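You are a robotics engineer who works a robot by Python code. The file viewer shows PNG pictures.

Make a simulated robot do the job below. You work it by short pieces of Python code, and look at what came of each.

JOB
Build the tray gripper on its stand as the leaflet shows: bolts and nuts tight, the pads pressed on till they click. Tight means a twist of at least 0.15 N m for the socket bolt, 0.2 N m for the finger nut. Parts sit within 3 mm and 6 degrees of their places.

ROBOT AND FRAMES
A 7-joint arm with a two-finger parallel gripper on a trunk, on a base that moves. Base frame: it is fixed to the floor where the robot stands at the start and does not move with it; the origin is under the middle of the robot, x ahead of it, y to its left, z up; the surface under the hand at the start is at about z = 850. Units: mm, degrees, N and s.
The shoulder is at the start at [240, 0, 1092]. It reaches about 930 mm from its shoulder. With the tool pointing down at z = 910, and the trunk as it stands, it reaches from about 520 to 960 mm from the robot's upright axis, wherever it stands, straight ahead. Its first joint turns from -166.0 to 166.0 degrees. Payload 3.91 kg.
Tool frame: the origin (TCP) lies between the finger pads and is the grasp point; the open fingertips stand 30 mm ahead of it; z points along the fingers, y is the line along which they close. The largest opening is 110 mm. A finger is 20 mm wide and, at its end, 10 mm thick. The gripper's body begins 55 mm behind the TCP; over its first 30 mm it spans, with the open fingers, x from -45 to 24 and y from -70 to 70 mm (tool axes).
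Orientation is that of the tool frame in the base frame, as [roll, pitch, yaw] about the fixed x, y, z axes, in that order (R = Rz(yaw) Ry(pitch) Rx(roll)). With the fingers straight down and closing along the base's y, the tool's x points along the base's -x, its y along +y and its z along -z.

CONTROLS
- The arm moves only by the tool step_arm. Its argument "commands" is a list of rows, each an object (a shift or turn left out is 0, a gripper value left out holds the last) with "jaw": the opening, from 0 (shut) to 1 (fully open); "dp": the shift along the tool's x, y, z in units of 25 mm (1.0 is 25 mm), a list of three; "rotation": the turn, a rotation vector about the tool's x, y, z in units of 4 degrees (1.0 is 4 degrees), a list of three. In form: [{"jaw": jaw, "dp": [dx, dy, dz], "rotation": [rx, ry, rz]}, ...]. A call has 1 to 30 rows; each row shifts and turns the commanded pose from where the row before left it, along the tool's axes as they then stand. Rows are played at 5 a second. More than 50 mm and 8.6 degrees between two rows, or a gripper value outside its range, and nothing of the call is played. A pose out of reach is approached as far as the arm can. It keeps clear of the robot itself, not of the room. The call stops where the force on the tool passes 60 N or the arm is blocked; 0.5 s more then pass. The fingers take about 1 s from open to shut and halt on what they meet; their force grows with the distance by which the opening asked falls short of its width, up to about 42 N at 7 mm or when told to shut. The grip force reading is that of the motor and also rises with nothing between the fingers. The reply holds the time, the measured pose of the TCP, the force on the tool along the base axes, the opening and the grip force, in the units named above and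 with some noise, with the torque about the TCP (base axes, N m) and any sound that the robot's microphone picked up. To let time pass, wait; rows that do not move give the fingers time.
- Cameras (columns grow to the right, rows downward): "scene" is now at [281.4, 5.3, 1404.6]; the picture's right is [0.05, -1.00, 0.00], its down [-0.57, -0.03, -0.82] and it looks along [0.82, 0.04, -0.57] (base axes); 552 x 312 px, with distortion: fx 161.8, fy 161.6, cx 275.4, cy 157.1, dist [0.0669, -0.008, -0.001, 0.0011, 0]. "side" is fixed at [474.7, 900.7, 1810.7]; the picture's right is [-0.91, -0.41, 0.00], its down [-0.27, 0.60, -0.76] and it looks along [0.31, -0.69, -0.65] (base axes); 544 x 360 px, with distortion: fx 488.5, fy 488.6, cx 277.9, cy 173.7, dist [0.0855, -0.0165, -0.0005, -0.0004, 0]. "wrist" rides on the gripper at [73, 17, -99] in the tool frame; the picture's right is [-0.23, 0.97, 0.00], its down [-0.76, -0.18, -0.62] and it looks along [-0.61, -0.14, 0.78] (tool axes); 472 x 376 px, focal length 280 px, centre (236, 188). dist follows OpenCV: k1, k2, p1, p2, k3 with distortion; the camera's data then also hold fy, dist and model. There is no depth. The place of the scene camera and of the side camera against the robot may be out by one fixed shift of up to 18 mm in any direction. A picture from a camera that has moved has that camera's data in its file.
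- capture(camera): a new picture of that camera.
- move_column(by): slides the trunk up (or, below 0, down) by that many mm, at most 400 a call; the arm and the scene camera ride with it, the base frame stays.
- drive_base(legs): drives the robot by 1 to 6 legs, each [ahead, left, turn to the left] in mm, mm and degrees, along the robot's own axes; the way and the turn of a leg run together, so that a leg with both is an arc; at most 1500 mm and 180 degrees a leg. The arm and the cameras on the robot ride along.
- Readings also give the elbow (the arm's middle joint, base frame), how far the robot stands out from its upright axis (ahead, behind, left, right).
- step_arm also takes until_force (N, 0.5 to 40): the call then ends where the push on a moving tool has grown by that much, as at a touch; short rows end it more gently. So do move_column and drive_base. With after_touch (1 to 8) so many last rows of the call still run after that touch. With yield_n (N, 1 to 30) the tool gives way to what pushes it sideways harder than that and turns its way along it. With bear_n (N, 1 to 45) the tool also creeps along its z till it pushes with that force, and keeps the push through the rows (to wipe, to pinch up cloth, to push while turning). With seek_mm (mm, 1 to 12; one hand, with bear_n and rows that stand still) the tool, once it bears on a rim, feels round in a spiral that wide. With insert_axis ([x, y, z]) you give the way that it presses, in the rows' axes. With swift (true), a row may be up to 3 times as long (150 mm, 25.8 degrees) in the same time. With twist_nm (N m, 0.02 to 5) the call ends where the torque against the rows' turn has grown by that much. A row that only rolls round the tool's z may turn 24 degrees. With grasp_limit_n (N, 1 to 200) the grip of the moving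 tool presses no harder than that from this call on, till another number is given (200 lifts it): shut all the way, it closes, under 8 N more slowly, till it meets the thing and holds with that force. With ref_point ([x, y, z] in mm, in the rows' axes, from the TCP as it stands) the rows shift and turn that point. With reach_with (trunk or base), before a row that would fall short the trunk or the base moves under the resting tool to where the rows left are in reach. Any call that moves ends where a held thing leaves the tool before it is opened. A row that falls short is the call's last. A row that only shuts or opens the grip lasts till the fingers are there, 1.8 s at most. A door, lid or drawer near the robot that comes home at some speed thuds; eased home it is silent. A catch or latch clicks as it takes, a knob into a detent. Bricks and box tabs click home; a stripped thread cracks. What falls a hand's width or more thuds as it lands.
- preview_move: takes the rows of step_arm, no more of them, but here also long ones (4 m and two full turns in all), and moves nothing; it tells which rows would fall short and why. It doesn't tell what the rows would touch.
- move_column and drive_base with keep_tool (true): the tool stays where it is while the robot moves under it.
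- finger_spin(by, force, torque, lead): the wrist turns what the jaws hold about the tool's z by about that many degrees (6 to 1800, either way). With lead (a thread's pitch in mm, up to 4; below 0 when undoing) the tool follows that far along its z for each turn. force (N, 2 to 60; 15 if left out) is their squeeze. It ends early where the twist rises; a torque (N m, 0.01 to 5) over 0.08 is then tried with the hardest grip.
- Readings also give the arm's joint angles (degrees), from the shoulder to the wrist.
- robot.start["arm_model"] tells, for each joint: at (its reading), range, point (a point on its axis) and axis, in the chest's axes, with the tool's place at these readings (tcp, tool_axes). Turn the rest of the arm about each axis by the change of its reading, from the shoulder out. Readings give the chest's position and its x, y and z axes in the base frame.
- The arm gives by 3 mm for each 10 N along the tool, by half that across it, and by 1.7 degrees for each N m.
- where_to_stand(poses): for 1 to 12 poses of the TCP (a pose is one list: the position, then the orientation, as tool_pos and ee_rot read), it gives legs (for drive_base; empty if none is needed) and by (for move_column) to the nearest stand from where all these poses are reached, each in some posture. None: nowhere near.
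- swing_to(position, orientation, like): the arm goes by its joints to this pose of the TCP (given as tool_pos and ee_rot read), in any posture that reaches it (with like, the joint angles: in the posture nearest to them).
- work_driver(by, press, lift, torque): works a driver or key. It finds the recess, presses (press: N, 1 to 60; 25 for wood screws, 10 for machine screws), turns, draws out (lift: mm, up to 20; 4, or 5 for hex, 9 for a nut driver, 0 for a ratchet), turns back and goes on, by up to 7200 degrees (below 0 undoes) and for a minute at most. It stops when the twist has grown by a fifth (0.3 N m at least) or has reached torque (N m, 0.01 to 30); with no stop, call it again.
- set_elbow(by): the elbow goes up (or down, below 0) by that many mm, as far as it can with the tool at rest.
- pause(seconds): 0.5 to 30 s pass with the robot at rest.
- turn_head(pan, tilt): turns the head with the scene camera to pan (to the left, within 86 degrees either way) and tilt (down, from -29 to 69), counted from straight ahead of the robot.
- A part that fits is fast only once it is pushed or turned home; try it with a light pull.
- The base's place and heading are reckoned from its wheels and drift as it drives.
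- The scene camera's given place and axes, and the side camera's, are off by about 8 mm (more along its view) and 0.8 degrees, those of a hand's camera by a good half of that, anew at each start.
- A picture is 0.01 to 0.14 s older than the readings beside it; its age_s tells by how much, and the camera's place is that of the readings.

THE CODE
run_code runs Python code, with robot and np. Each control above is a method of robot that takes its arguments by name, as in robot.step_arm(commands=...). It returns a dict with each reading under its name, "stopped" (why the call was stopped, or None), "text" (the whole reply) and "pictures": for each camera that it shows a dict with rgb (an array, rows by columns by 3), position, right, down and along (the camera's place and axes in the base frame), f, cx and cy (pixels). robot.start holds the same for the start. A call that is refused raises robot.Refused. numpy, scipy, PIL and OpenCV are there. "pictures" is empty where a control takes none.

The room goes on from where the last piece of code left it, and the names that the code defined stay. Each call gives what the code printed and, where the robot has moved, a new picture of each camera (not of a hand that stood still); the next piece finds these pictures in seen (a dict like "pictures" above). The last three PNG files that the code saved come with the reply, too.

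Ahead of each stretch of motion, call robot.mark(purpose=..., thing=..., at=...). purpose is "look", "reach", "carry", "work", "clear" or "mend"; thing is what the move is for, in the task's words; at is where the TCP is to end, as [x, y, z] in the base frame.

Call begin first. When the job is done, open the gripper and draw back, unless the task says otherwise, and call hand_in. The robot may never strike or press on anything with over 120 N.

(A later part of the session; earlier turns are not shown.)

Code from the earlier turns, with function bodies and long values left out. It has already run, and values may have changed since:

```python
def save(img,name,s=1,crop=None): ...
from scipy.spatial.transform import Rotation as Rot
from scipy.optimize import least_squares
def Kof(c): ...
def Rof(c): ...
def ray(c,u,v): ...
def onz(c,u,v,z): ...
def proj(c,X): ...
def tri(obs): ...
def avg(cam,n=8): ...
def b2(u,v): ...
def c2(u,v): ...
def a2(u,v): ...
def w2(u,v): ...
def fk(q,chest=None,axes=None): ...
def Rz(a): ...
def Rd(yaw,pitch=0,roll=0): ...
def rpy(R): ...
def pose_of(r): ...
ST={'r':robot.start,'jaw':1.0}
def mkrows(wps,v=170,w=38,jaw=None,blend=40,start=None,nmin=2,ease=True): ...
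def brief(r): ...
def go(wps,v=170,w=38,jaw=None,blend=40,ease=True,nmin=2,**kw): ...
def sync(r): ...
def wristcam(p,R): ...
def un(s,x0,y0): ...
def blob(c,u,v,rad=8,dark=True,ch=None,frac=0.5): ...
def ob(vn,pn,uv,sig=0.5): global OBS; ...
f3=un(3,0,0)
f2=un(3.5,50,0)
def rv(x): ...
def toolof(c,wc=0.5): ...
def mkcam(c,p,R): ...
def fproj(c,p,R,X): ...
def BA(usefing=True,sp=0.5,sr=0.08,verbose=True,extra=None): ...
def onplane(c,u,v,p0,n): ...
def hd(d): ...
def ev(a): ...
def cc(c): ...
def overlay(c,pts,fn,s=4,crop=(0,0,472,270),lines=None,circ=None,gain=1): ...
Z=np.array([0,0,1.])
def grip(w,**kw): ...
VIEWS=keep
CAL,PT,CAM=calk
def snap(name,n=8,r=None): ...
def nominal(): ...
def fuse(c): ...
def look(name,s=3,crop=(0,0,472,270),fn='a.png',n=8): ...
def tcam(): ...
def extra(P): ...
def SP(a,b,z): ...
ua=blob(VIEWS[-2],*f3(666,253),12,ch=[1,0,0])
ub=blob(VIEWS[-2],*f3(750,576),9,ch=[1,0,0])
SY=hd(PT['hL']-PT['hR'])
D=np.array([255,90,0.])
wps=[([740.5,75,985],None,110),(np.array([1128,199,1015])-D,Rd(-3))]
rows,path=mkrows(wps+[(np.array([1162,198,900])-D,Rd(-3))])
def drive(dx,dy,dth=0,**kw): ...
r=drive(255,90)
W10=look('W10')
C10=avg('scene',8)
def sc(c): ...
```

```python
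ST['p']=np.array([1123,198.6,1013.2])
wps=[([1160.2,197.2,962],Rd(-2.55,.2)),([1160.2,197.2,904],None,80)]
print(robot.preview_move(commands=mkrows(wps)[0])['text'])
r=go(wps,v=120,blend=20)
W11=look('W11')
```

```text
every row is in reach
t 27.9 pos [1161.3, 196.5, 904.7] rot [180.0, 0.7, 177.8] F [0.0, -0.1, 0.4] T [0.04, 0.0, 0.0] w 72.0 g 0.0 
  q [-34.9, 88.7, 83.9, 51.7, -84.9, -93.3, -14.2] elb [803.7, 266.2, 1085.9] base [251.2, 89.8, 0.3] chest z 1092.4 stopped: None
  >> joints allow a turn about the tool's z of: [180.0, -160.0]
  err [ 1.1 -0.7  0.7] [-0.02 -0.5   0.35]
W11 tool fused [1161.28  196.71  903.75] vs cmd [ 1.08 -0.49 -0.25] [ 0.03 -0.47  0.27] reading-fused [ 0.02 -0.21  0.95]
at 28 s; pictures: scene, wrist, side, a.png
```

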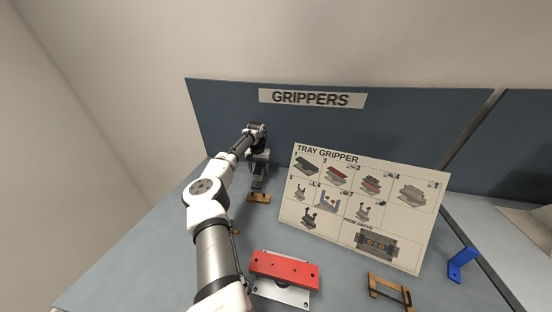

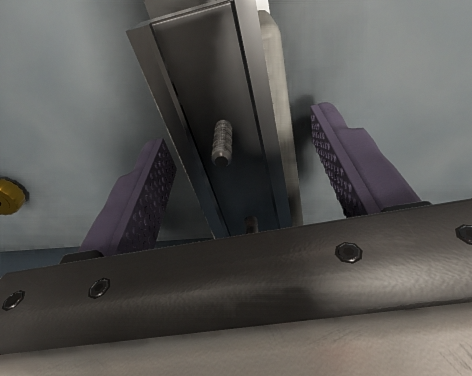

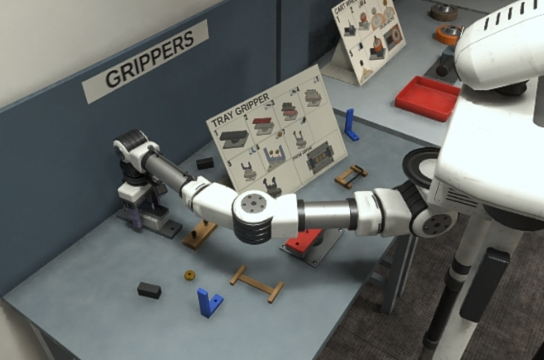

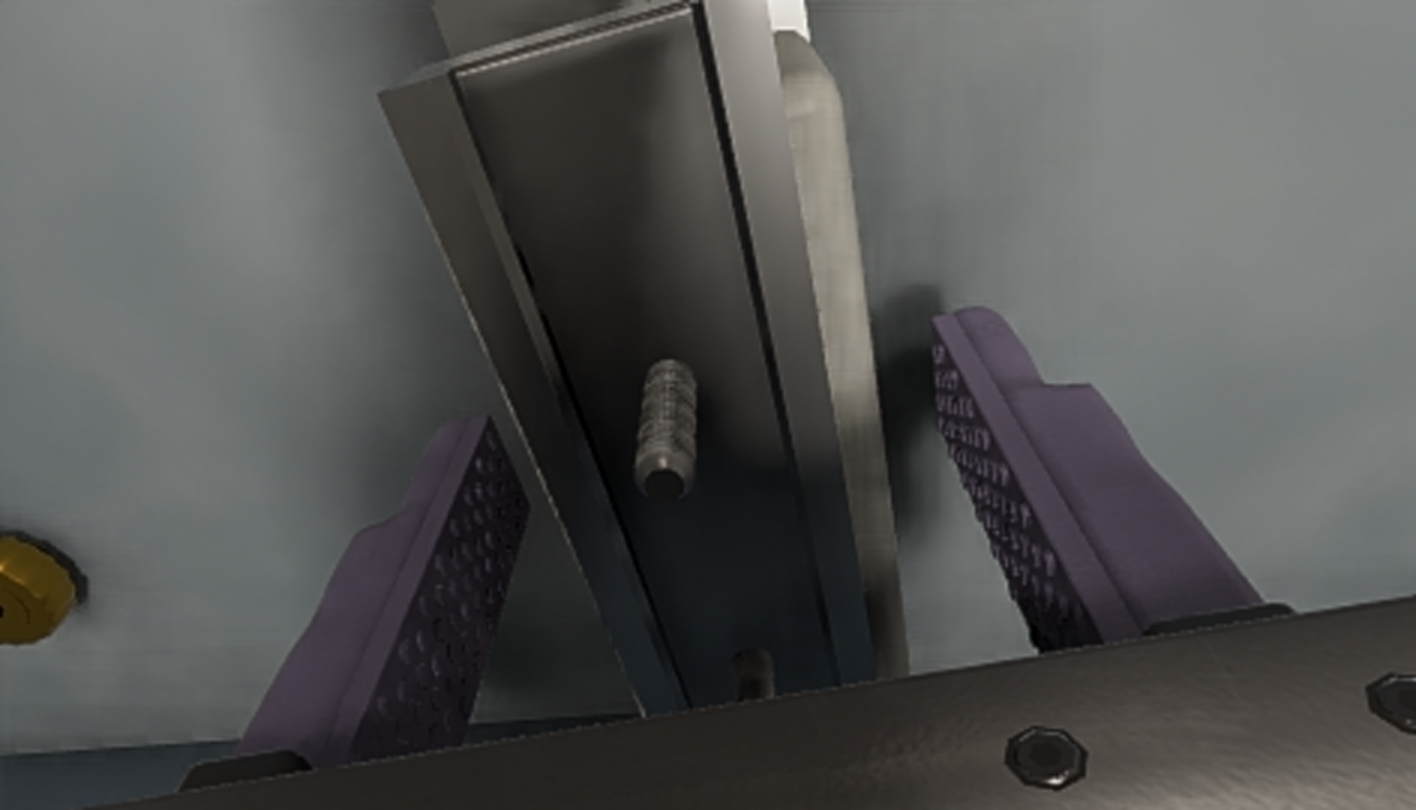

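```python
f6=un(6,170,0)
print('stud',tri([(W10,*f6(446,722)),(W11,*f3(664,485))]))
print('rail',tri([(W10,*f6(209,384)),(W11,*f3(378,94))]))
print('floor corner',tri([(W10,*f6(272,374)),(W11,*f3(457,75))]),tri([(W10,*f6(473,319)),(W11,*f3(691,9))]))
grip(0)
W12=look('W12')
```

```text
stud (array([1136.12,  198.41,  931.69]), [array([-0.84, -0.44]), array([1.96, 1.  ])])
rail (array([1098.68,  182.65,  916.55]), [array([-0.14,  0.49]), array([ 0.23, -1.25])])
floor corner (array([1099.49,  189.63,  915.92]), [array([-0.01,  0.02]), array([ 0.02, -0.05])]) (array([1100.23,  211.37,  915.87]), [array([-0.87,  0.43]), array([ 2.19, -1.16])])
t 29.1 pos [1161.4, 196.6, 904.7] rot [180.0, 0.7, 177.8] F [-0.3, -0.5, 0.5] T [-0.01, 0.04, 0.02] w 50.0 g 41.4 
  q [-34.9, 88.6, 83.8, 51.7, -84.9, -93.3, -14.2] elb [803.7, 266.2, 1085.9] base [251.2, 89.8, 0.3] chest z 1092.4 stopped: None
  >> mean force: [-0.05, 0.11, 0.08]
  >> joints allow a turn about the tool's z of: [180.0, -160.0]
W12 tool fused [1161.35  196.82  903.71] vs cmd [ 1.15 -0.38 -0.29] [ 0.02 -0.47  0.28] reading-fused [ 0.05 -0.22  0.99]
at 29 s; pictures: scene, wrist, side, a.png
```

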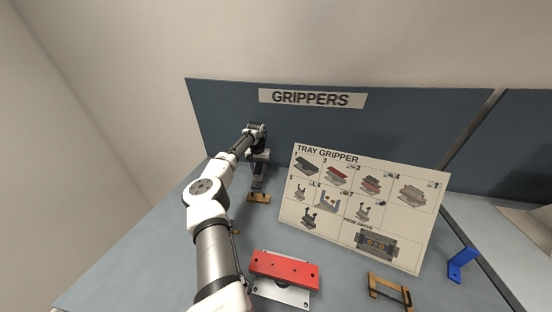

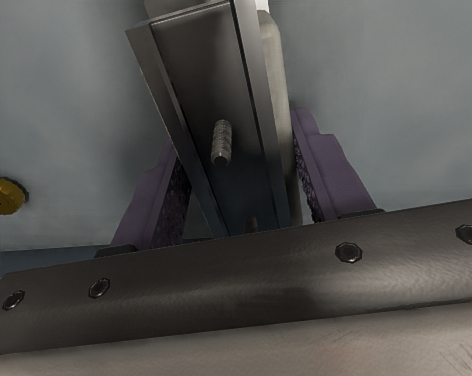

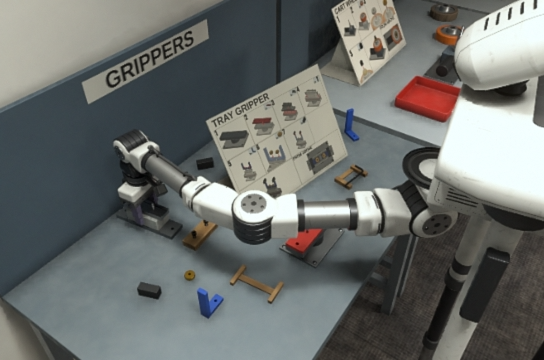

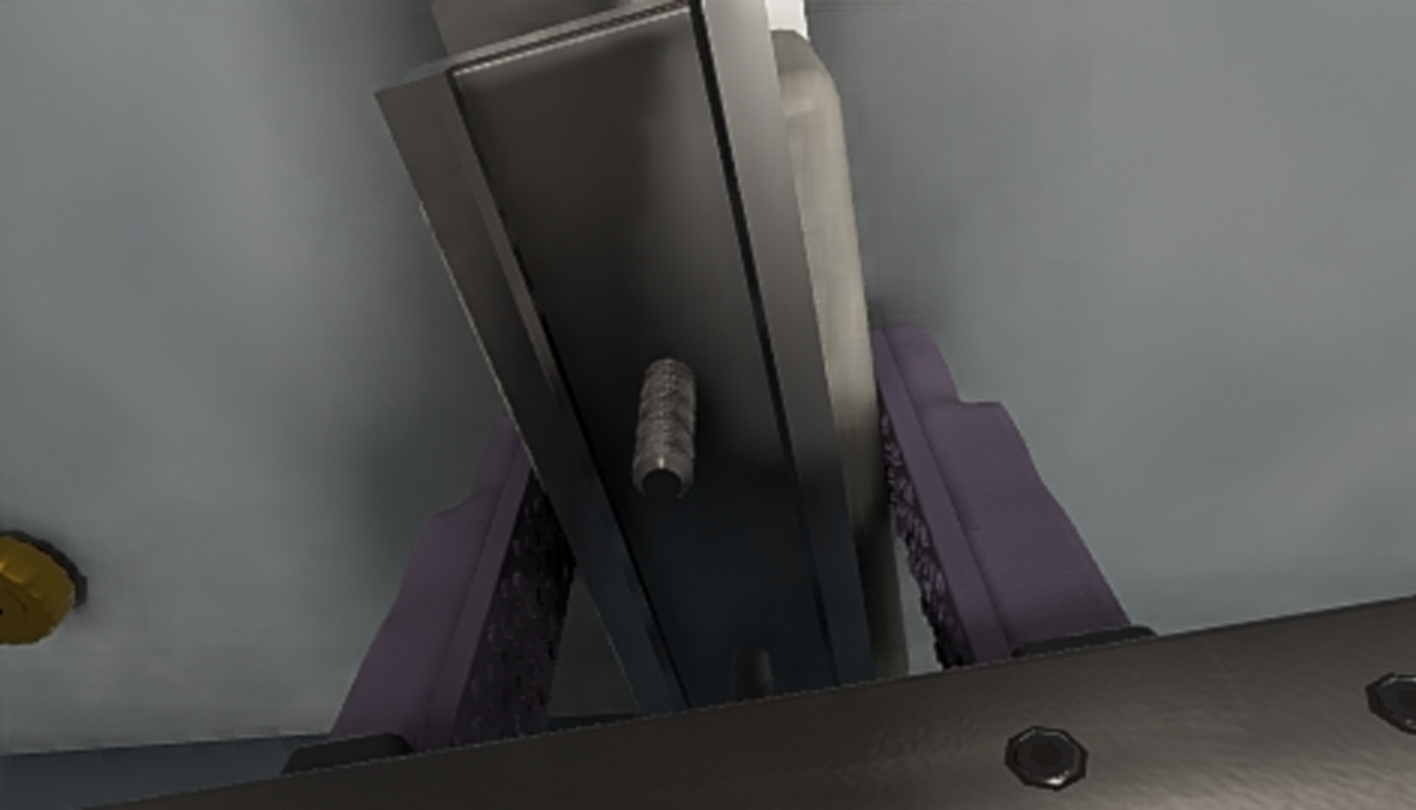

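```python
def linedist(c,A,B,uv):
    a,b=proj(c,[A,B]);d=(b-a)/np.linalg.norm(b-a);e=np.array(uv)-a;return d[0]*e[1]-d[1]*e[0]
def bodyfit(x):
    P=lambda a,b,z:x[:3]+a*ev(x[3])+b*ev(x[3]+90)+z*Z
    c=W12
    return np.r_[proj(c,P(-60,-18.1,0))[0]-f3(375,93),proj(c,P(-23.4,0,17.4))[0]-f3(661,485),linedist(c,P(-60,18.1,0),P(60,18.1,0),f3(767,3)),linedist(c,P(-60,18.1,0),P(60,18.1,0),f3(873,678)),linedist(c,P(-60,-18.1,0),P(60,-18.1,0),f3(643,713))]
s=least_squares(bodyfit,[1160,197,914,-2.5]);print(s.x,s.fun,W12['R'].T@(s.x[:3]-W12['p']),W12['R'].T@(np.r_[s.x[:2],852]-W12['p']))
BODY_T=W12['R'].T@(np.r_[s.x[:2],852]-W12['p']);BODY_R=W12['R'].T@Rz(s.x[3])
robot.mark(purpose='carry',thing='gripper body',at=[741,75,960])
r=go([([1159,197.2,950],None,100),([1110,200,1015],None)],v=150,blend=25)
r=drive(-122,-30)
W13=look('W13');C13=avg('scene',8)
```

```text
[1159.77  196.72  913.04   -2.28] [ 0.04 -0.08  0.54 -0.08 -0.34  0.12 -0.47] [ 1.46 -0.15 -9.34] [ 2.18 -0.2  51.69]
t 31.2 pos [1107.9, 198.7, 1016.7] rot [180.0, 0.7, 177.8] F [-0.1, 0.3, -6.9] T [0.0, -0.02, 0.01] w 50.0 g 41.7 
  q [-43.6, 96.7, 78.6, 66.7, -91.5, -102.5, -21.5] elb [770.8, 308.6, 1138.4] base [251.3, 89.8, 0.3] chest z 1089.2 stopped: None
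  >> joints allow a turn about the tool's z of: [190.0, -150.0]
  err [-2.1 -1.3  1.7] [-0.02 -0.5   0.35]
t 32.8 pos [990.4, 170.4, 1015.1] rot [180.0, 0.7, 177.8] F [0.0, 0.0, -6.9] T [0.03, -0.04, 0.0] w 50.0 g 42.2 
  q [-43.7, 96.7, 78.6, 66.9, -91.4, -102.4, -21.6] elb [653.3, 281.4, 1138.7] base [131.5, 58.8, 0.2] chest z 1090.4 stopped: None
W13 tool fused [ 990.46  170.07 1014.85] vs cmd [ 0.07  2.57 -0.15] [ 0.02 -0.5   0.42] reading-fused [-0.06  0.33  0.25]
at 33 s; pictures: scene, wrist, side, a.png
```

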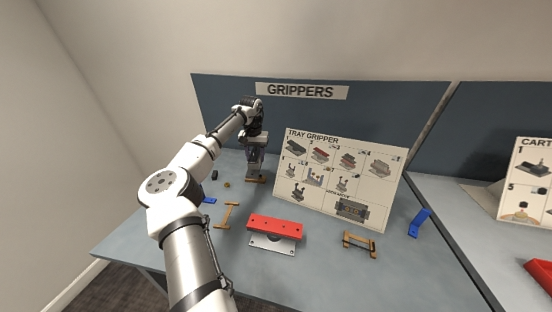

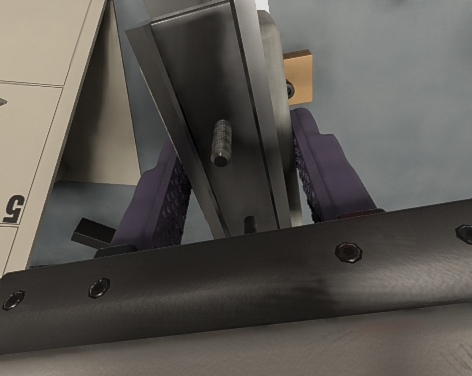

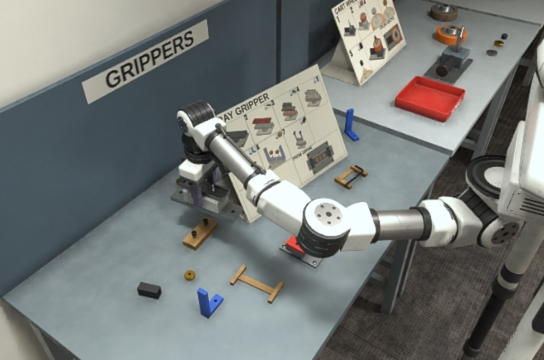

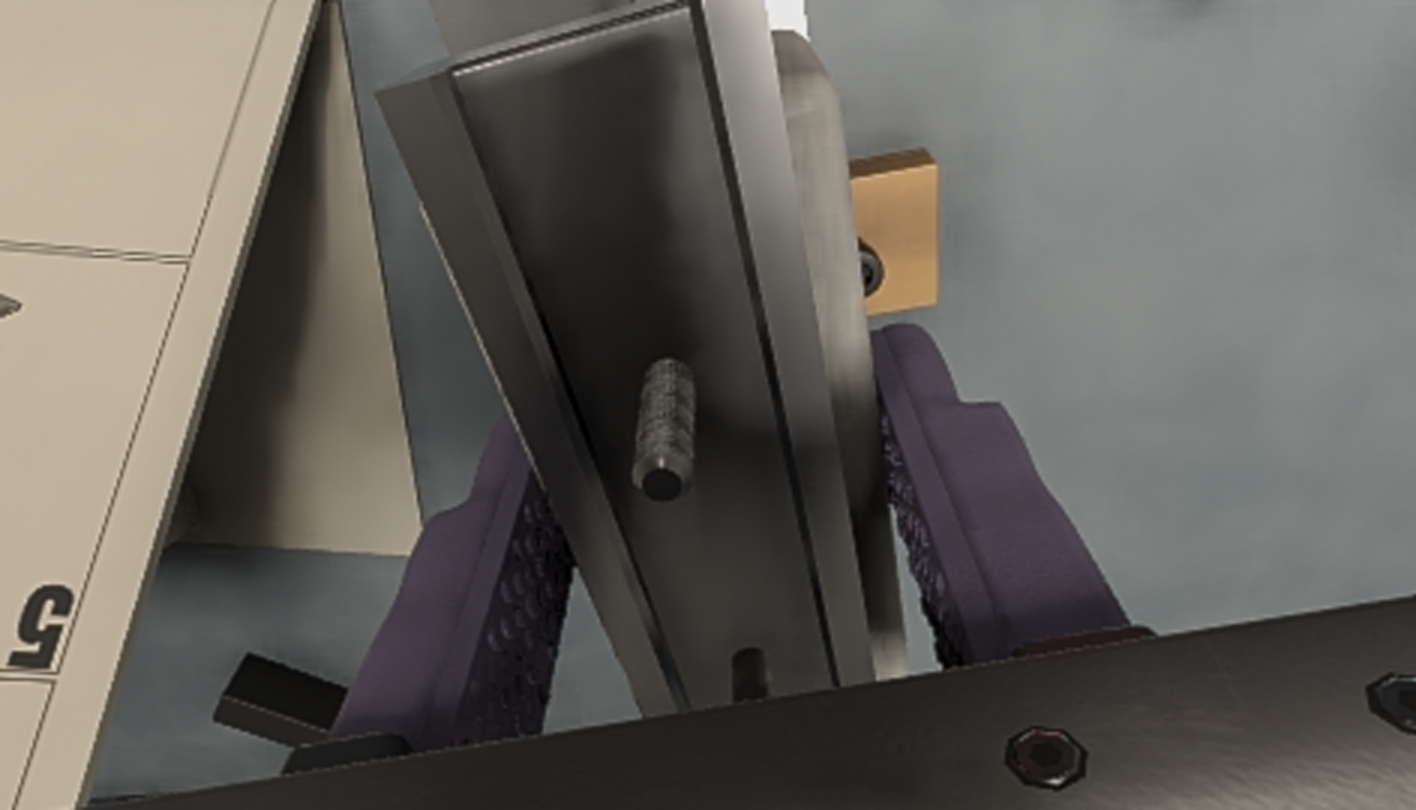

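```python
ST['p'],ST['R']=W13['p'].copy(),W13['R'].copy()
RB=Rz(SY)@BODY_R.T
r=go([([885,165,1012],Rd(30,.7)),([812,85,1000],RB)],v=150,blend=40)
W14=look('W14')
overlay(W14,[PT[n] for n in ['leafBL','pinL','pinR','bFL','bFR','bNL']]+[PT['hL']+8*Z,PT['hR']+8*Z],'a.png',3)
```

```text
t 35.8 pos [813.2, 85.9, 999.2] rot [179.7, 0.7, -100.1] F [0.1, -0.7, -7.3] T [-0.01, -0.01, -0.02] w 50.0 g 41.4 
  q [-60.9, 101.5, 80.0, 112.9, -104.2, -95.2, -133.2] elb [574.5, 347.4, 1165.9] base [131.0, 58.7, 0.2] chest z 1090.5 stopped: None
  >> joints allow a turn about the tool's z of: [300.0, -40.0]
  err [ 1.2  0.9 -0.8] [0.07 0.25 0.04]
W14 tool fused [812.48  85.93 999.14] vs cmd [ 0.48  0.93 -0.86] [ 0.04  0.23 -0.02] reading-fused [ 0.72 -0.03  0.06]
at 36 s; pictures: scene, wrist, side, a.png
```

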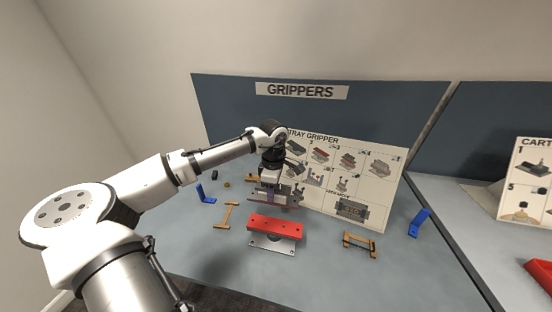

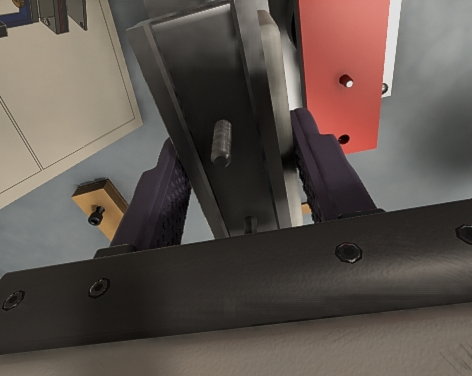

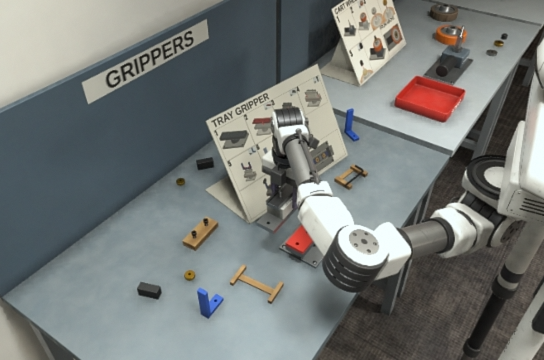

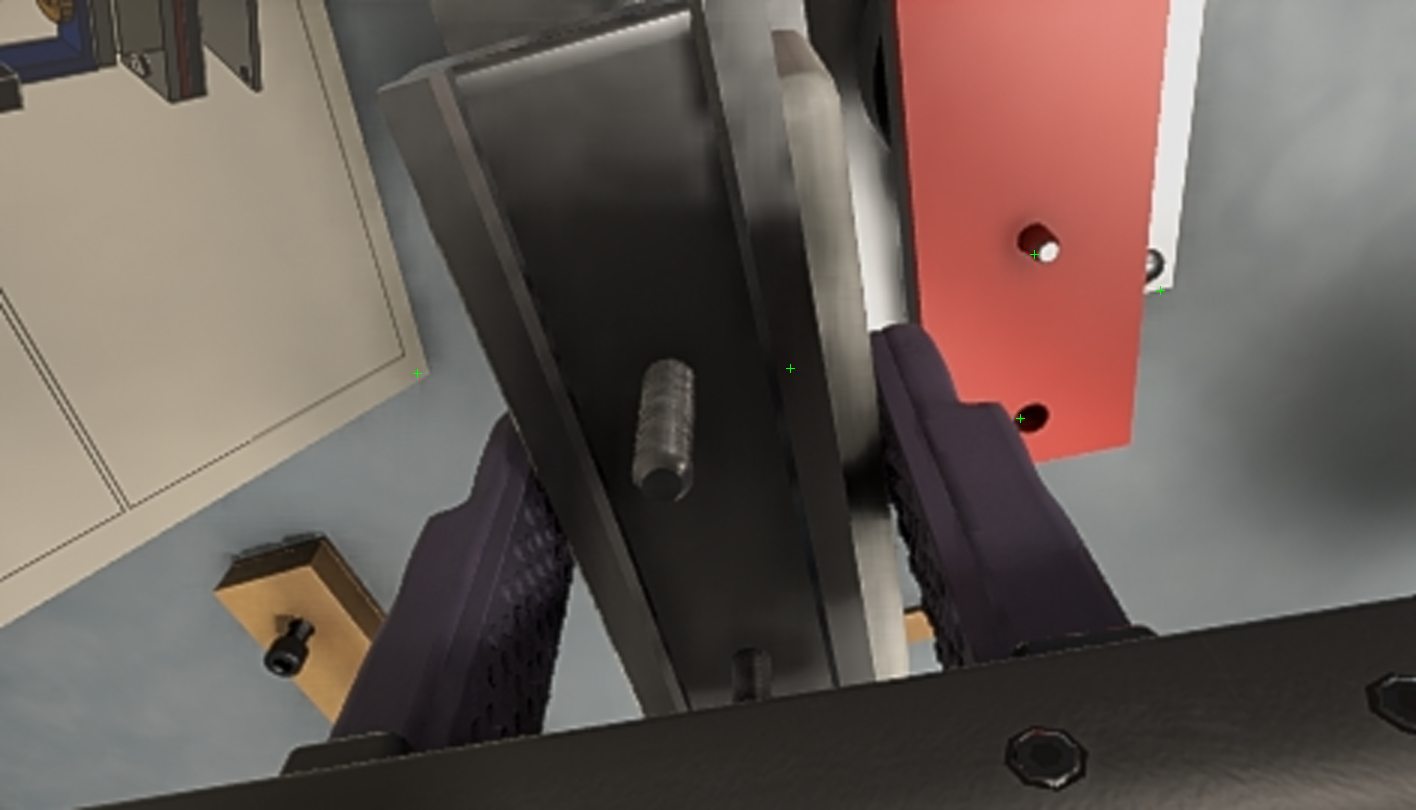

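```python
for v,p in [('W6',(171,554)),('W7',(152,568)),('W8',(120,603)),('W9',(671,357))]: ob(v,'leafIn',f3(*p))
ob('W2','leafIn',f2(828,722))
BA(verbose=False,sp=.6,sr=.08,extra=extra)
SC=(PT['hL']+PT['hR'])/2;SY=hd(PT['hL']-PT['hR']);print(SC,SY,PT['boltR'],PT['boltL'])
def locate(c,obs,lines=(),prior=(0,0,0,0),sig=(5,5,.7,.3)):
    def T(x,X): return Rz(x[3])@(np.array(X)-SC)+SC+x[:3]
    def res(x):
        r=[(proj(c,T(x,PT[n] if isinstance(n,str) else n))[0]-uv)/.4 for n,uv in obs]
        r.append([linedist(c,T(x,A),T(x,B),uv)/.4 for A,B,uv in lines])
        return np.r_[np.concatenate(r),(x-prior)/np.array(sig)]
    s=least_squares(res,np.array(prior,float));print('drift',s.x,'res',s.fun[:-4]*.4);return s.x
W14=cc(VIEWS[-1])
DR=locate(W14,[('leafBL',f3(429,373)),('leafIn',f3(403,354)),('pinL',f3(1049,251.5)),(PT['hL']+8*Z,f3(1031,417)),('bNL',f3(1172,287)),('boltR',f3(283,663))])
RB=Rz(SY+DR[3])@BODY_R.T
tgt=SC+DR[:3]+23*Z-RB@BODY_T;print(tgt)
ST['p'],ST['R']=W14['p'].copy(),Rot.from_matrix([ST['R'],W14['R']]).mean().as_matrix()
r=go([(tgt+[0,0,14],RB),(tgt,None,50)],v=110,blend=12)
W15=look('W15')
```

```text
big W1 leafTR [0.25 1.07]
  big C3 leafTL [0.42 1.1 ]
fing [-0.32  0.3  -0.09  1.19 -0.29  0.24  0.1   0.09  0.03 -0.04  0.18 -0.91 -0.03  0.04 -0.04 -0.17  0.69 -0.03 -0.09  0.11  0.1  -0.57]
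cost 45.50513275833548 n 152 
mount [-6.09 -1.95  1.77 -0.04 -0.02  0.08] sd [0.48 0.32 0.94 0.1  0.15 0.08] 
side [ 5.78 -8.24  8.61 -0.14  0.68  0.09] scene [ 9.56 -9.37 -3.38 -0.07 -0.18  0.06] fing [-0.4   0.91 -0.37] pp [-0.23 -0.26]
W0 [ 0.08  0.07  0.23  0.04 -0.02 -0.02]
W1 [-0.2   0.31  0.27 -0.01 -0.02  0.02]
W2 [ 0.12  0.09 -0.24  0.01  0.    0.02]
W3 [-0.33  0.46 -0.33  0.04  0.04  0.01]
W4 [ 0.34 -0.93  0.31 -0.05 -0.02  0.  ]
W5 [-0.56  0.63 -0.03  0.02  0.02  0.02]
W6 [-0.09 -0.14 -0.15 -0.02  0.01  0.01]
W7 [ 0.46 -0.11  0.16  0.   -0.02 -0.03]
W8 [ 0.17 -0.03 -0.18 -0.01 -0.01 -0.02]
W9 [-0.05 -0.4  -0.05 -0.03  0.01 -0.02]
[740.82  74.4  899.85] 79.85686252982367 [1010.99  157.04  885.5 ] [1014.86  205.98  885.5 ]
drift [-2.84  0.81 -0.09  0.16] res [-0.7   0.03 -0.12  0.01 -0.22  0.07  0.67 -0.09 -0.1   0.3   0.48 -0.39]
[738.09  76.78 974.48]
t 37.6 pos [737.9, 77.5, 974.9] rot [179.7, 0.7, -100.2] F [0.6, -0.5, -7.0] T [0.07, -0.02, -0.01] w 50.0 g 41.4 
  q [-68.0, 100.1, 79.3, 128.3, -104.3, -92.7, -141.1] elb [534.4, 371.8, 1159.2] base [131.0, 58.7, 0.2] chest z 1090.4 stopped: None
  >> joints allow a turn about the tool's z of: [310.0, -30.0]
  err [-0.19  0.72  0.42] [ 0.07  0.25 -0.22]
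W15 tool fused [736.59  78.18 974.49] vs cmd [-1.51  1.41  0.01] [ 0.06  0.28 -0.27] reading-fused [ 1.31 -0.68  0.41]
at 38 s; pictures: scene, wrist, side, a.png
```

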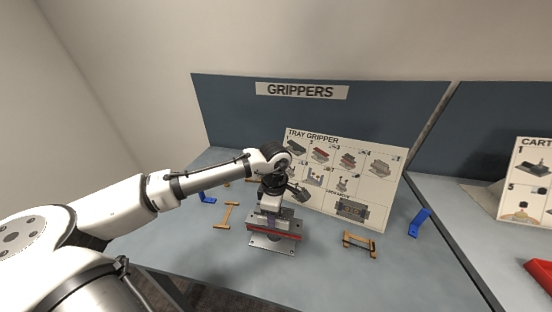

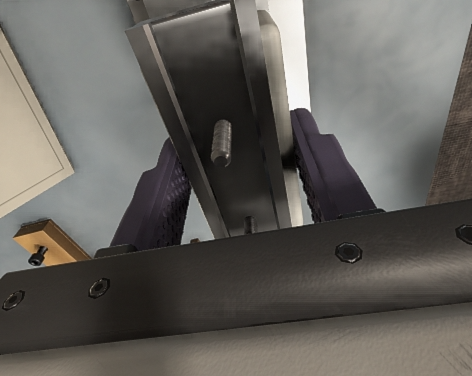

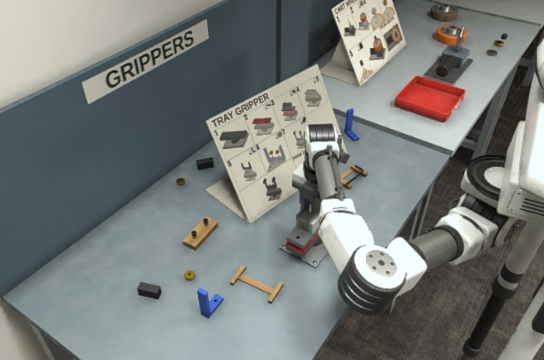

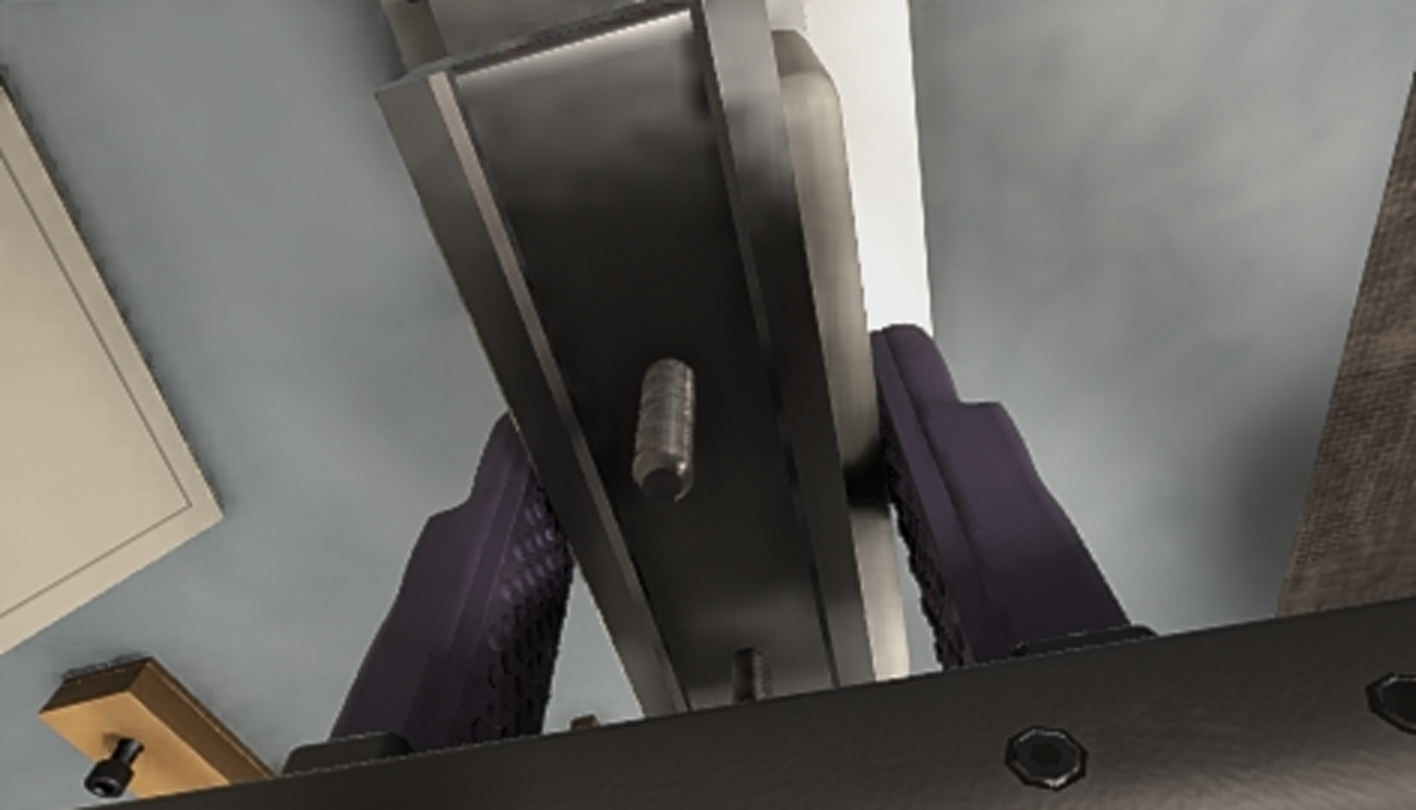

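```python
def edge(c,uv,d,h=3,ch=None):
    # subpixel edge along direction d near uv
    g=(c['rgbf'].mean(2) if ch is None else c['rgbf']@np.array(ch,float))
    from scipy.ndimage import map_coordinates
    d=np.array(d,float);d/=np.linalg.norm(d);n=np.array([-d[1],d[0]]);ts=np.arange(-h,h+.01,.1)
    pr=np.mean([map_coordinates(g,[uv[1]+ts*d[1]+k*n[1],uv[0]+ts*d[0]+k*n[0]],order=1,mode='nearest') for k in (-2,-1,0,1,2)],0)
    gr=np.gradient(pr);gr*=np.sign(gr[np.argmax(np.abs(gr))]);w=np.clip(gr-.3*gr.max(),0,None)
    return np.array(uv)+d*(ts@w/w.sum())
eA=onz(CAM['W8'],*edge(CAM['W8'],f3(972,12),[1,0]),PT['bNL'][2]);eB=onz(CAM['W8'],*edge(CAM['W8'],f3(984,380),[1,0]),PT['bNL'][2])
print(eA,eB,hd(eB-eA))
W15=cc(VIEWS[-1])
x=locate(W15,[('leafBL',f3(222,518)),('leafIn',f3(191,503)),('boltR',f3(103,783))],[(eA,eB,edge(W15,f3(910,12),[1,0])),(eA,eB,edge(W15,f3(931,310),[1,0]))],prior=DR,sig=(1.5,1.5,.5,.15))
bp=W15['p']+W15['R']@BODY_T;off=bp-SC-x[:3];print('body offset',off,'rot',np.degrees(Rot.from_matrix(W15['R']@BODY_R@Rz(SY+x[3]).T).as_rotvec()))
# cross-check: seated plate in W8
c=CAM['W8'];Rt=Rof(c)@Rof(tcam()).T;pt=c['position']-Rt@tcam()['position'];print('plate check',pt+Rt@(onz(tcam(),*ua,22.1)+onz(tcam(),*ub,22.1))/2-SC,hd(-Rt[:,0])-SY)
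```

```text
[679.74  43.52 856.94] [692.37 112.29 856.94] 79.59837699342329
drift [-3.05  1.03 -0.47 -0.01] res [-0.07 -0.53 -0.64  0.29  0.65  0.43  0.21 -0.14]
body offset [-1.55  1.24 23.39] rot [ 0.06  0.28 -0.1 ]
plate check [0.21 0.19 7.97] 0.00259186003408729
at 38 s; pictures: none, as the robot has not moved
```

```python
p=ST['p']+[1.3,-1.15,0];R=rv([0,-.25,.1])@ST['R']
r=go([(p-[0,0,2],R),(p-[0,0,19.5],None)],v=14,blend=1.5,until_force=14)
W16=look('W16')
```

```text
t 40.2 pos [738.1, 75.7, 962.1] rot [179.9, 0.6, -99.8] F [0.0, 0.1, -5.8] T [0.02, -0.05, -0.01] w 50.0 g 41.6 
  q [-67.6, 99.1, 81.0, 128.7, -102.4, -91.8, -141.9] elb [537.5, 374.6, 1152.2] base [131.0, 58.7, 0.2] chest z 1090.3 stopped: stopped in row 10: the force on the tool changed by as much as was asked; the commanded pose now lies on the row's line, as far along as the tool got
  >> joints allow a turn about the tool's z of: [310.0, -30.0]
  >> stopped in row 10: the force on the tool changed by as much as was asked; the commanded pose now lies on the row's line, as far along as the tool got
  err [-1.29  0.07  7.12] [-0.06  0.32  0.08]
W16 tool fused [737.95  76.03 961.86] vs cmd [-0.15  0.33 -0.24] [ 0.05  0.05 -0.04] reading-fused [ 0.15 -0.33  0.24]
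at 40 s; pictures: scene, wrist, side, a.png
```

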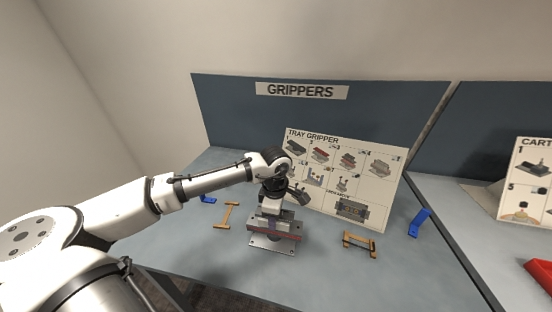

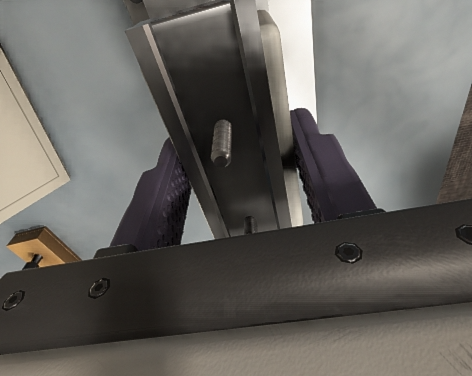

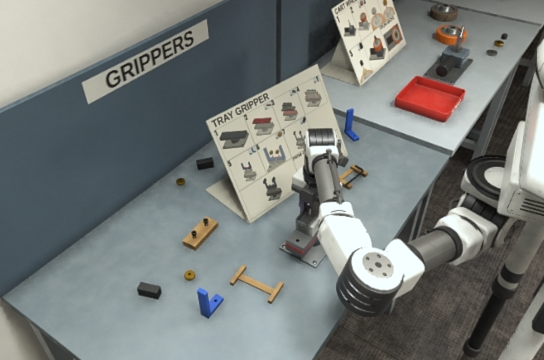

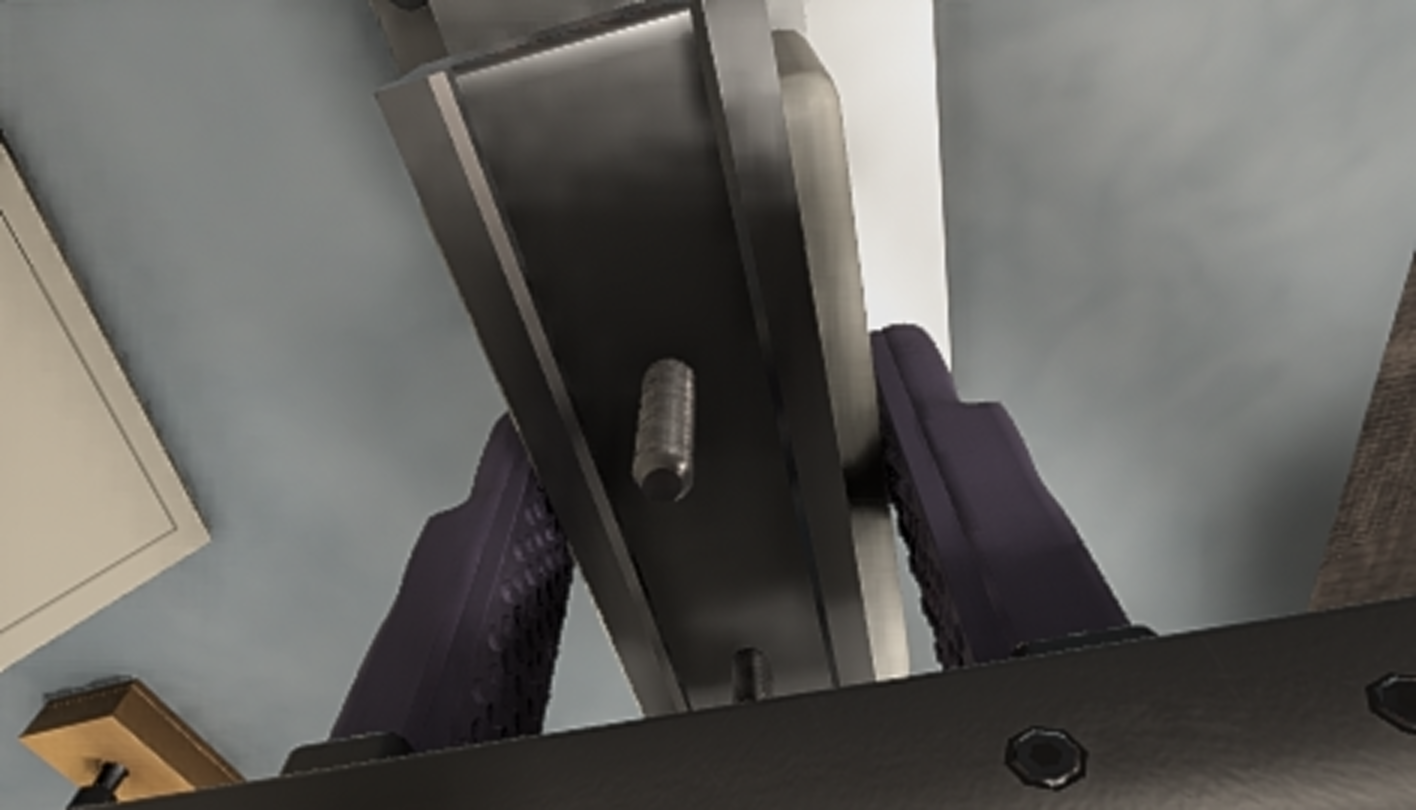

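```python
robot.mark(purpose='work',thing='gripper body',at=[738,76,960])
r=robot.step_arm(commands=[{'dp':[0,0,0]}]*5,bear_n=22);sync(r)
W17=look('W17');C17=avg('scene',12);S17=avg('side',12)
save(C17['rgb'],'b.png',14,(235,195,315,260));save(S17['rgb'],'c.png',14,(270,210,340,275))
```

```text
t 41.3 pos [738.0, 75.7, 962.0] rot [-180.0, 0.6, -99.8] F [0.9, 0.2, 14.3] T [-0.01, 0.41, -0.03] w 50.0 g 42.5 
  q [-67.5, 99.0, 81.1, 128.6, -102.2, -91.8, -141.9] elb [538.3, 373.5, 1150.3] base [131.0, 58.7, 0.2] chest z 1090.6 stopped: None
  >> mean force: [0.2, -0.6, 9.87]
  >> joints allow a turn about the tool's z of: [310.0, -30.0]
W17 tool fused [737.86  76.02 961.83] vs cmd [-0.14  0.32 -0.17] [ 0.05  0.06 -0.04] reading-fused [ 0.14 -0.32  0.17]
at 41 s; pictures: scene, wrist, side, a.png, b.png, c.png
```

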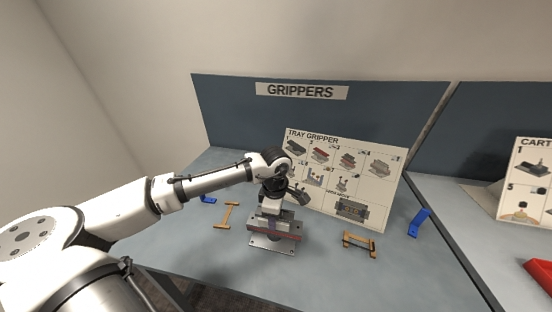

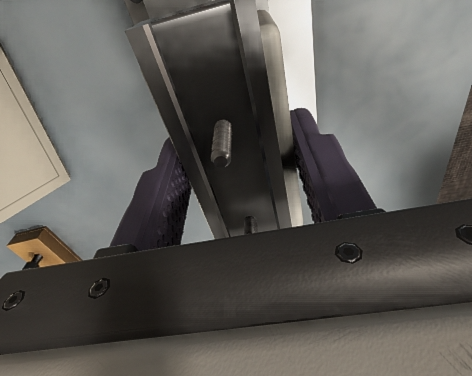

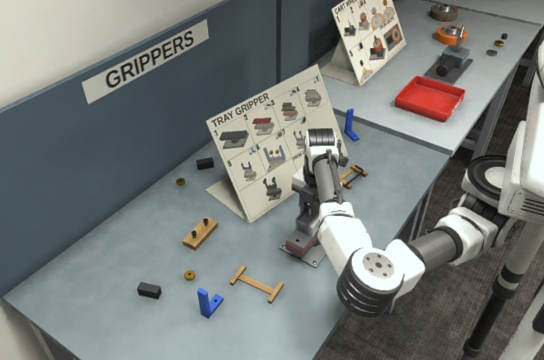

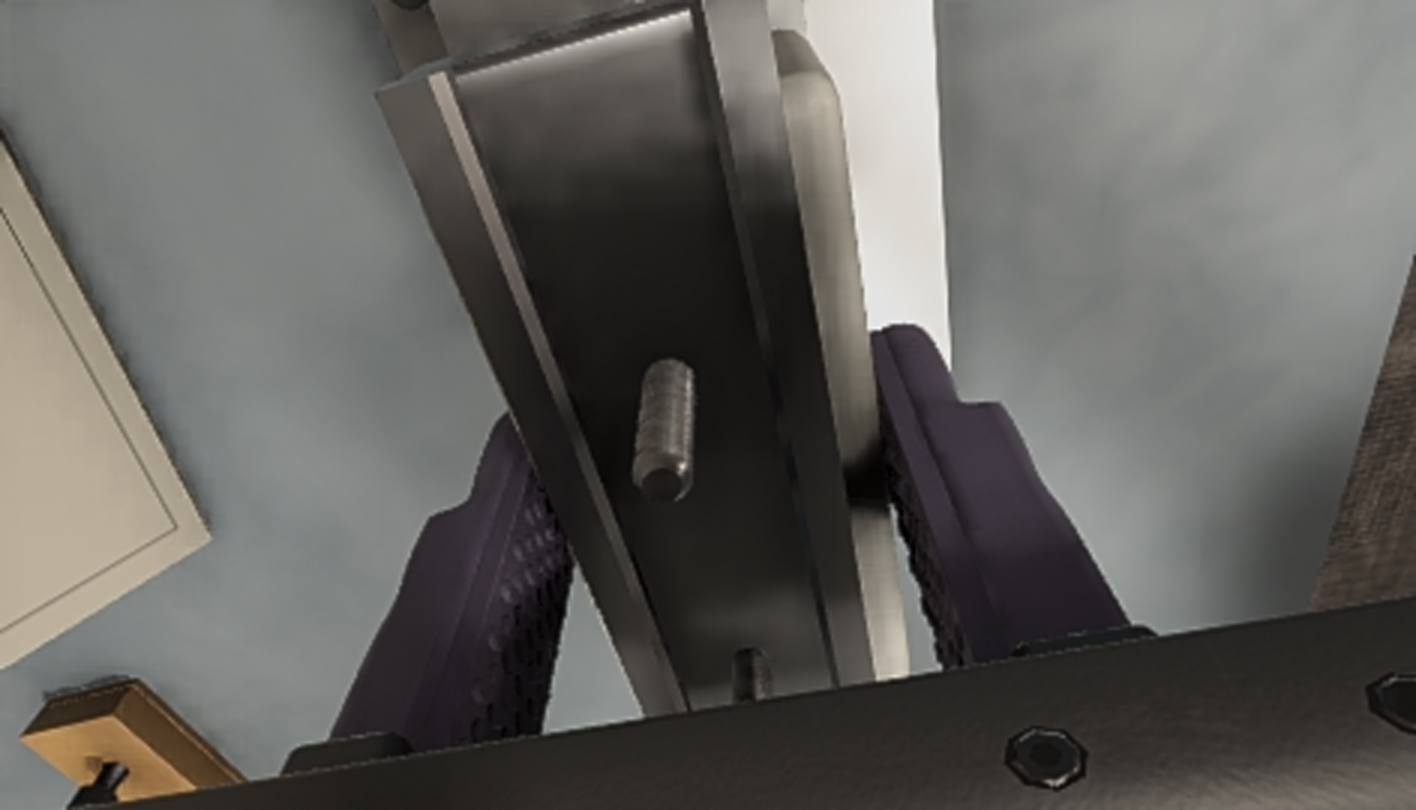

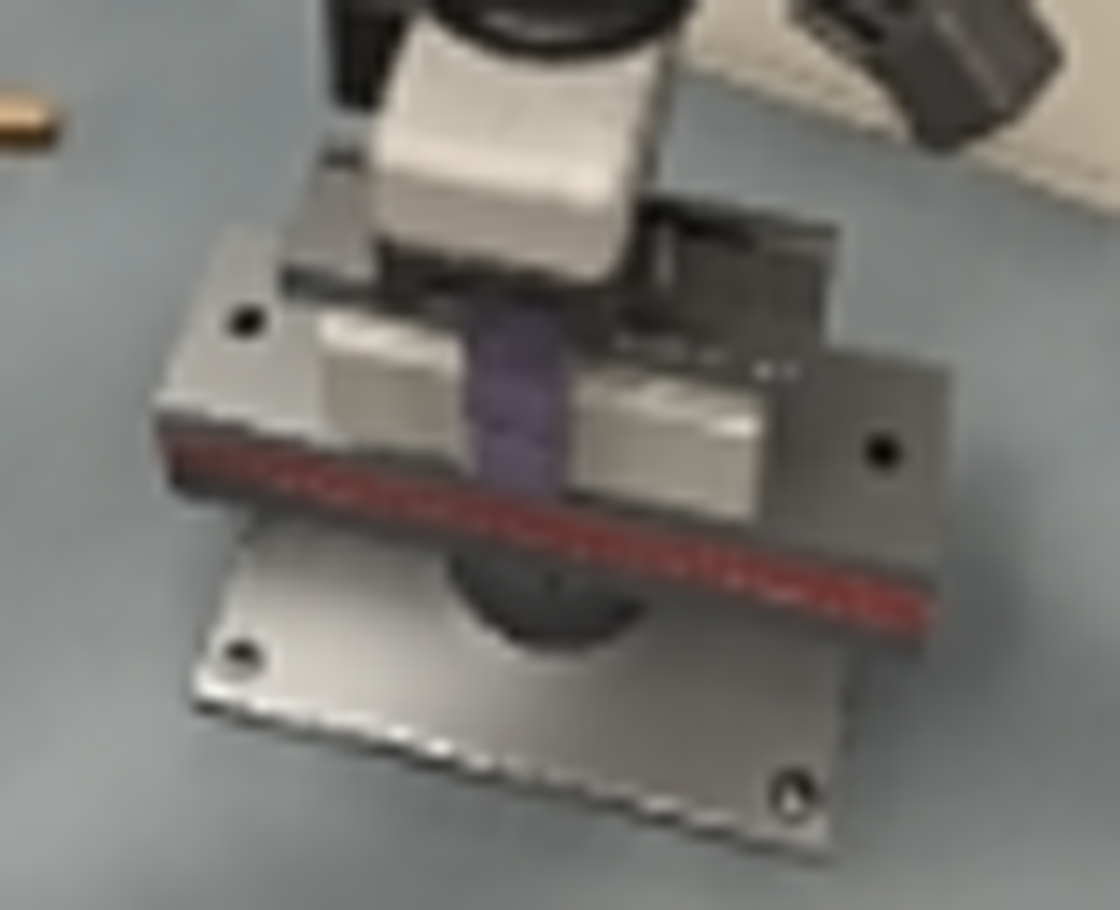

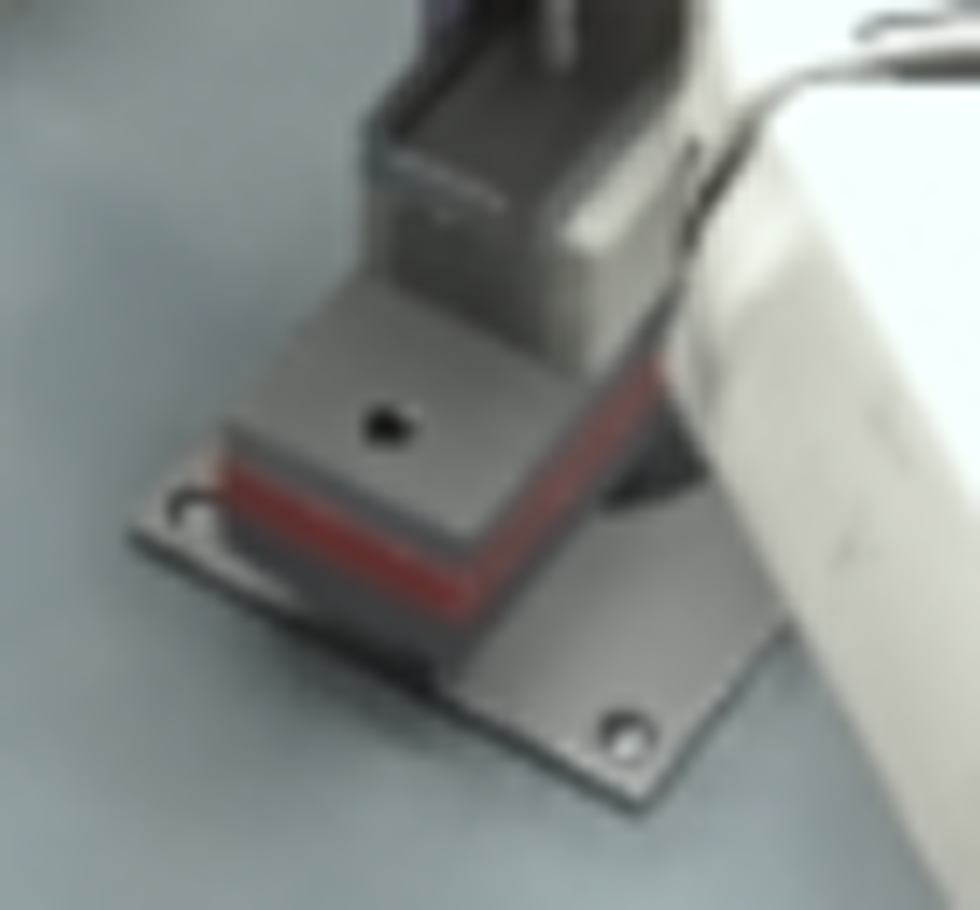

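```python
robot.mark(purpose='clear',thing='gripper body',at=[738,76,1030])
r=grip(72);ST['p'],ST['R']=pose_of(r)
DR=np.array([-2.95,0.9,-0.3,0.05])
r=go([([738,76,1035],None)],v=120)
W18=look('W18',fn='b.png')
bL=PT['boltL']+DR[:3]
robot.mark(purpose='reach',thing='socket bolt',at=[float(bL[0]),float(bL[1]),908])
r=go([([820,115,1035],Rd(62)),(bL+[-8,-4,85],Rd(25)),(bL+[0,0,48],None,80)],v=190,jaw=34,blend=25)
W19=look('W19')
```

```text
t 42.9 pos [738.5, 76.0, 962.4] rot [179.7, 0.7, -100.0] F [-0.5, -0.1, 1.2] T [0.03, -0.01, 0.04] w 71.6 g 0.1 
  q [-67.5, 99.0, 81.0, 128.4, -102.4, -92.1, -141.7] elb [536.2, 369.7, 1151.1] base [131.0, 58.7, 0.2] chest z 1089.5 stopped: None
  >> mean force: [-0.91, -0.16, -1.19]
  >> joints allow a turn about the tool's z of: [310.0, -30.0]
t 44.5 pos [738.1, 74.6, 1027.6] rot [-179.8, 0.8, -100.0] F [0.5, 1.1, 0.0] T [-0.01, -0.01, 0.02] w 71.6 g 0.1 
  q [-67.5, 102.5, 72.5, 125.6, -109.8, -97.1, -140.9] elb [535.3, 369.7, 1178.5] base [131.0, 58.7, 0.2] chest z 1089.4 stopped: None
  >> joints allow a turn about the tool's z of: [310.0, -30.0]
  err [ 0.1 -1.4 -7.4] [ 0.01 -0.51 -0.01]
W18 tool fused [ 737.63   75.65 1026.14] vs cmd [-0.37 -0.35 -8.86] [ 0.04 -0.4   0.02] reading-fused [ 0.47 -1.05  1.46]
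t 47.5 pos [1011.2, 207.1, 925.8] rot [-179.8, 0.4, -155.1] F [-0.2, 0.9, 0.4] T [0.0, 0.02, 0.0] w 33.8 g 0.0 
  q [-43.2, 91.6, 85.4, 60.6, -89.0, -94.4, -42.3] elb [656.2, 280.9, 1098.8] base [131.0, 58.7, 0.2] chest z 1089.0 stopped: None
  >> joints allow a turn about the tool's z of: [210.0, -130.0]
  err [-0.71  0.22 -7.4 ] [-0.01 -0.45 -0.1 ]
W19 tool fused [1012.08  207.5   925.54] vs cmd [ 0.16  0.62 -7.66] [ 0.03 -0.43 -0.05] reading-fused [-0.88 -0.4   0.26]
at 48 s; pictures: scene, wrist, side, b.png, a.png
```

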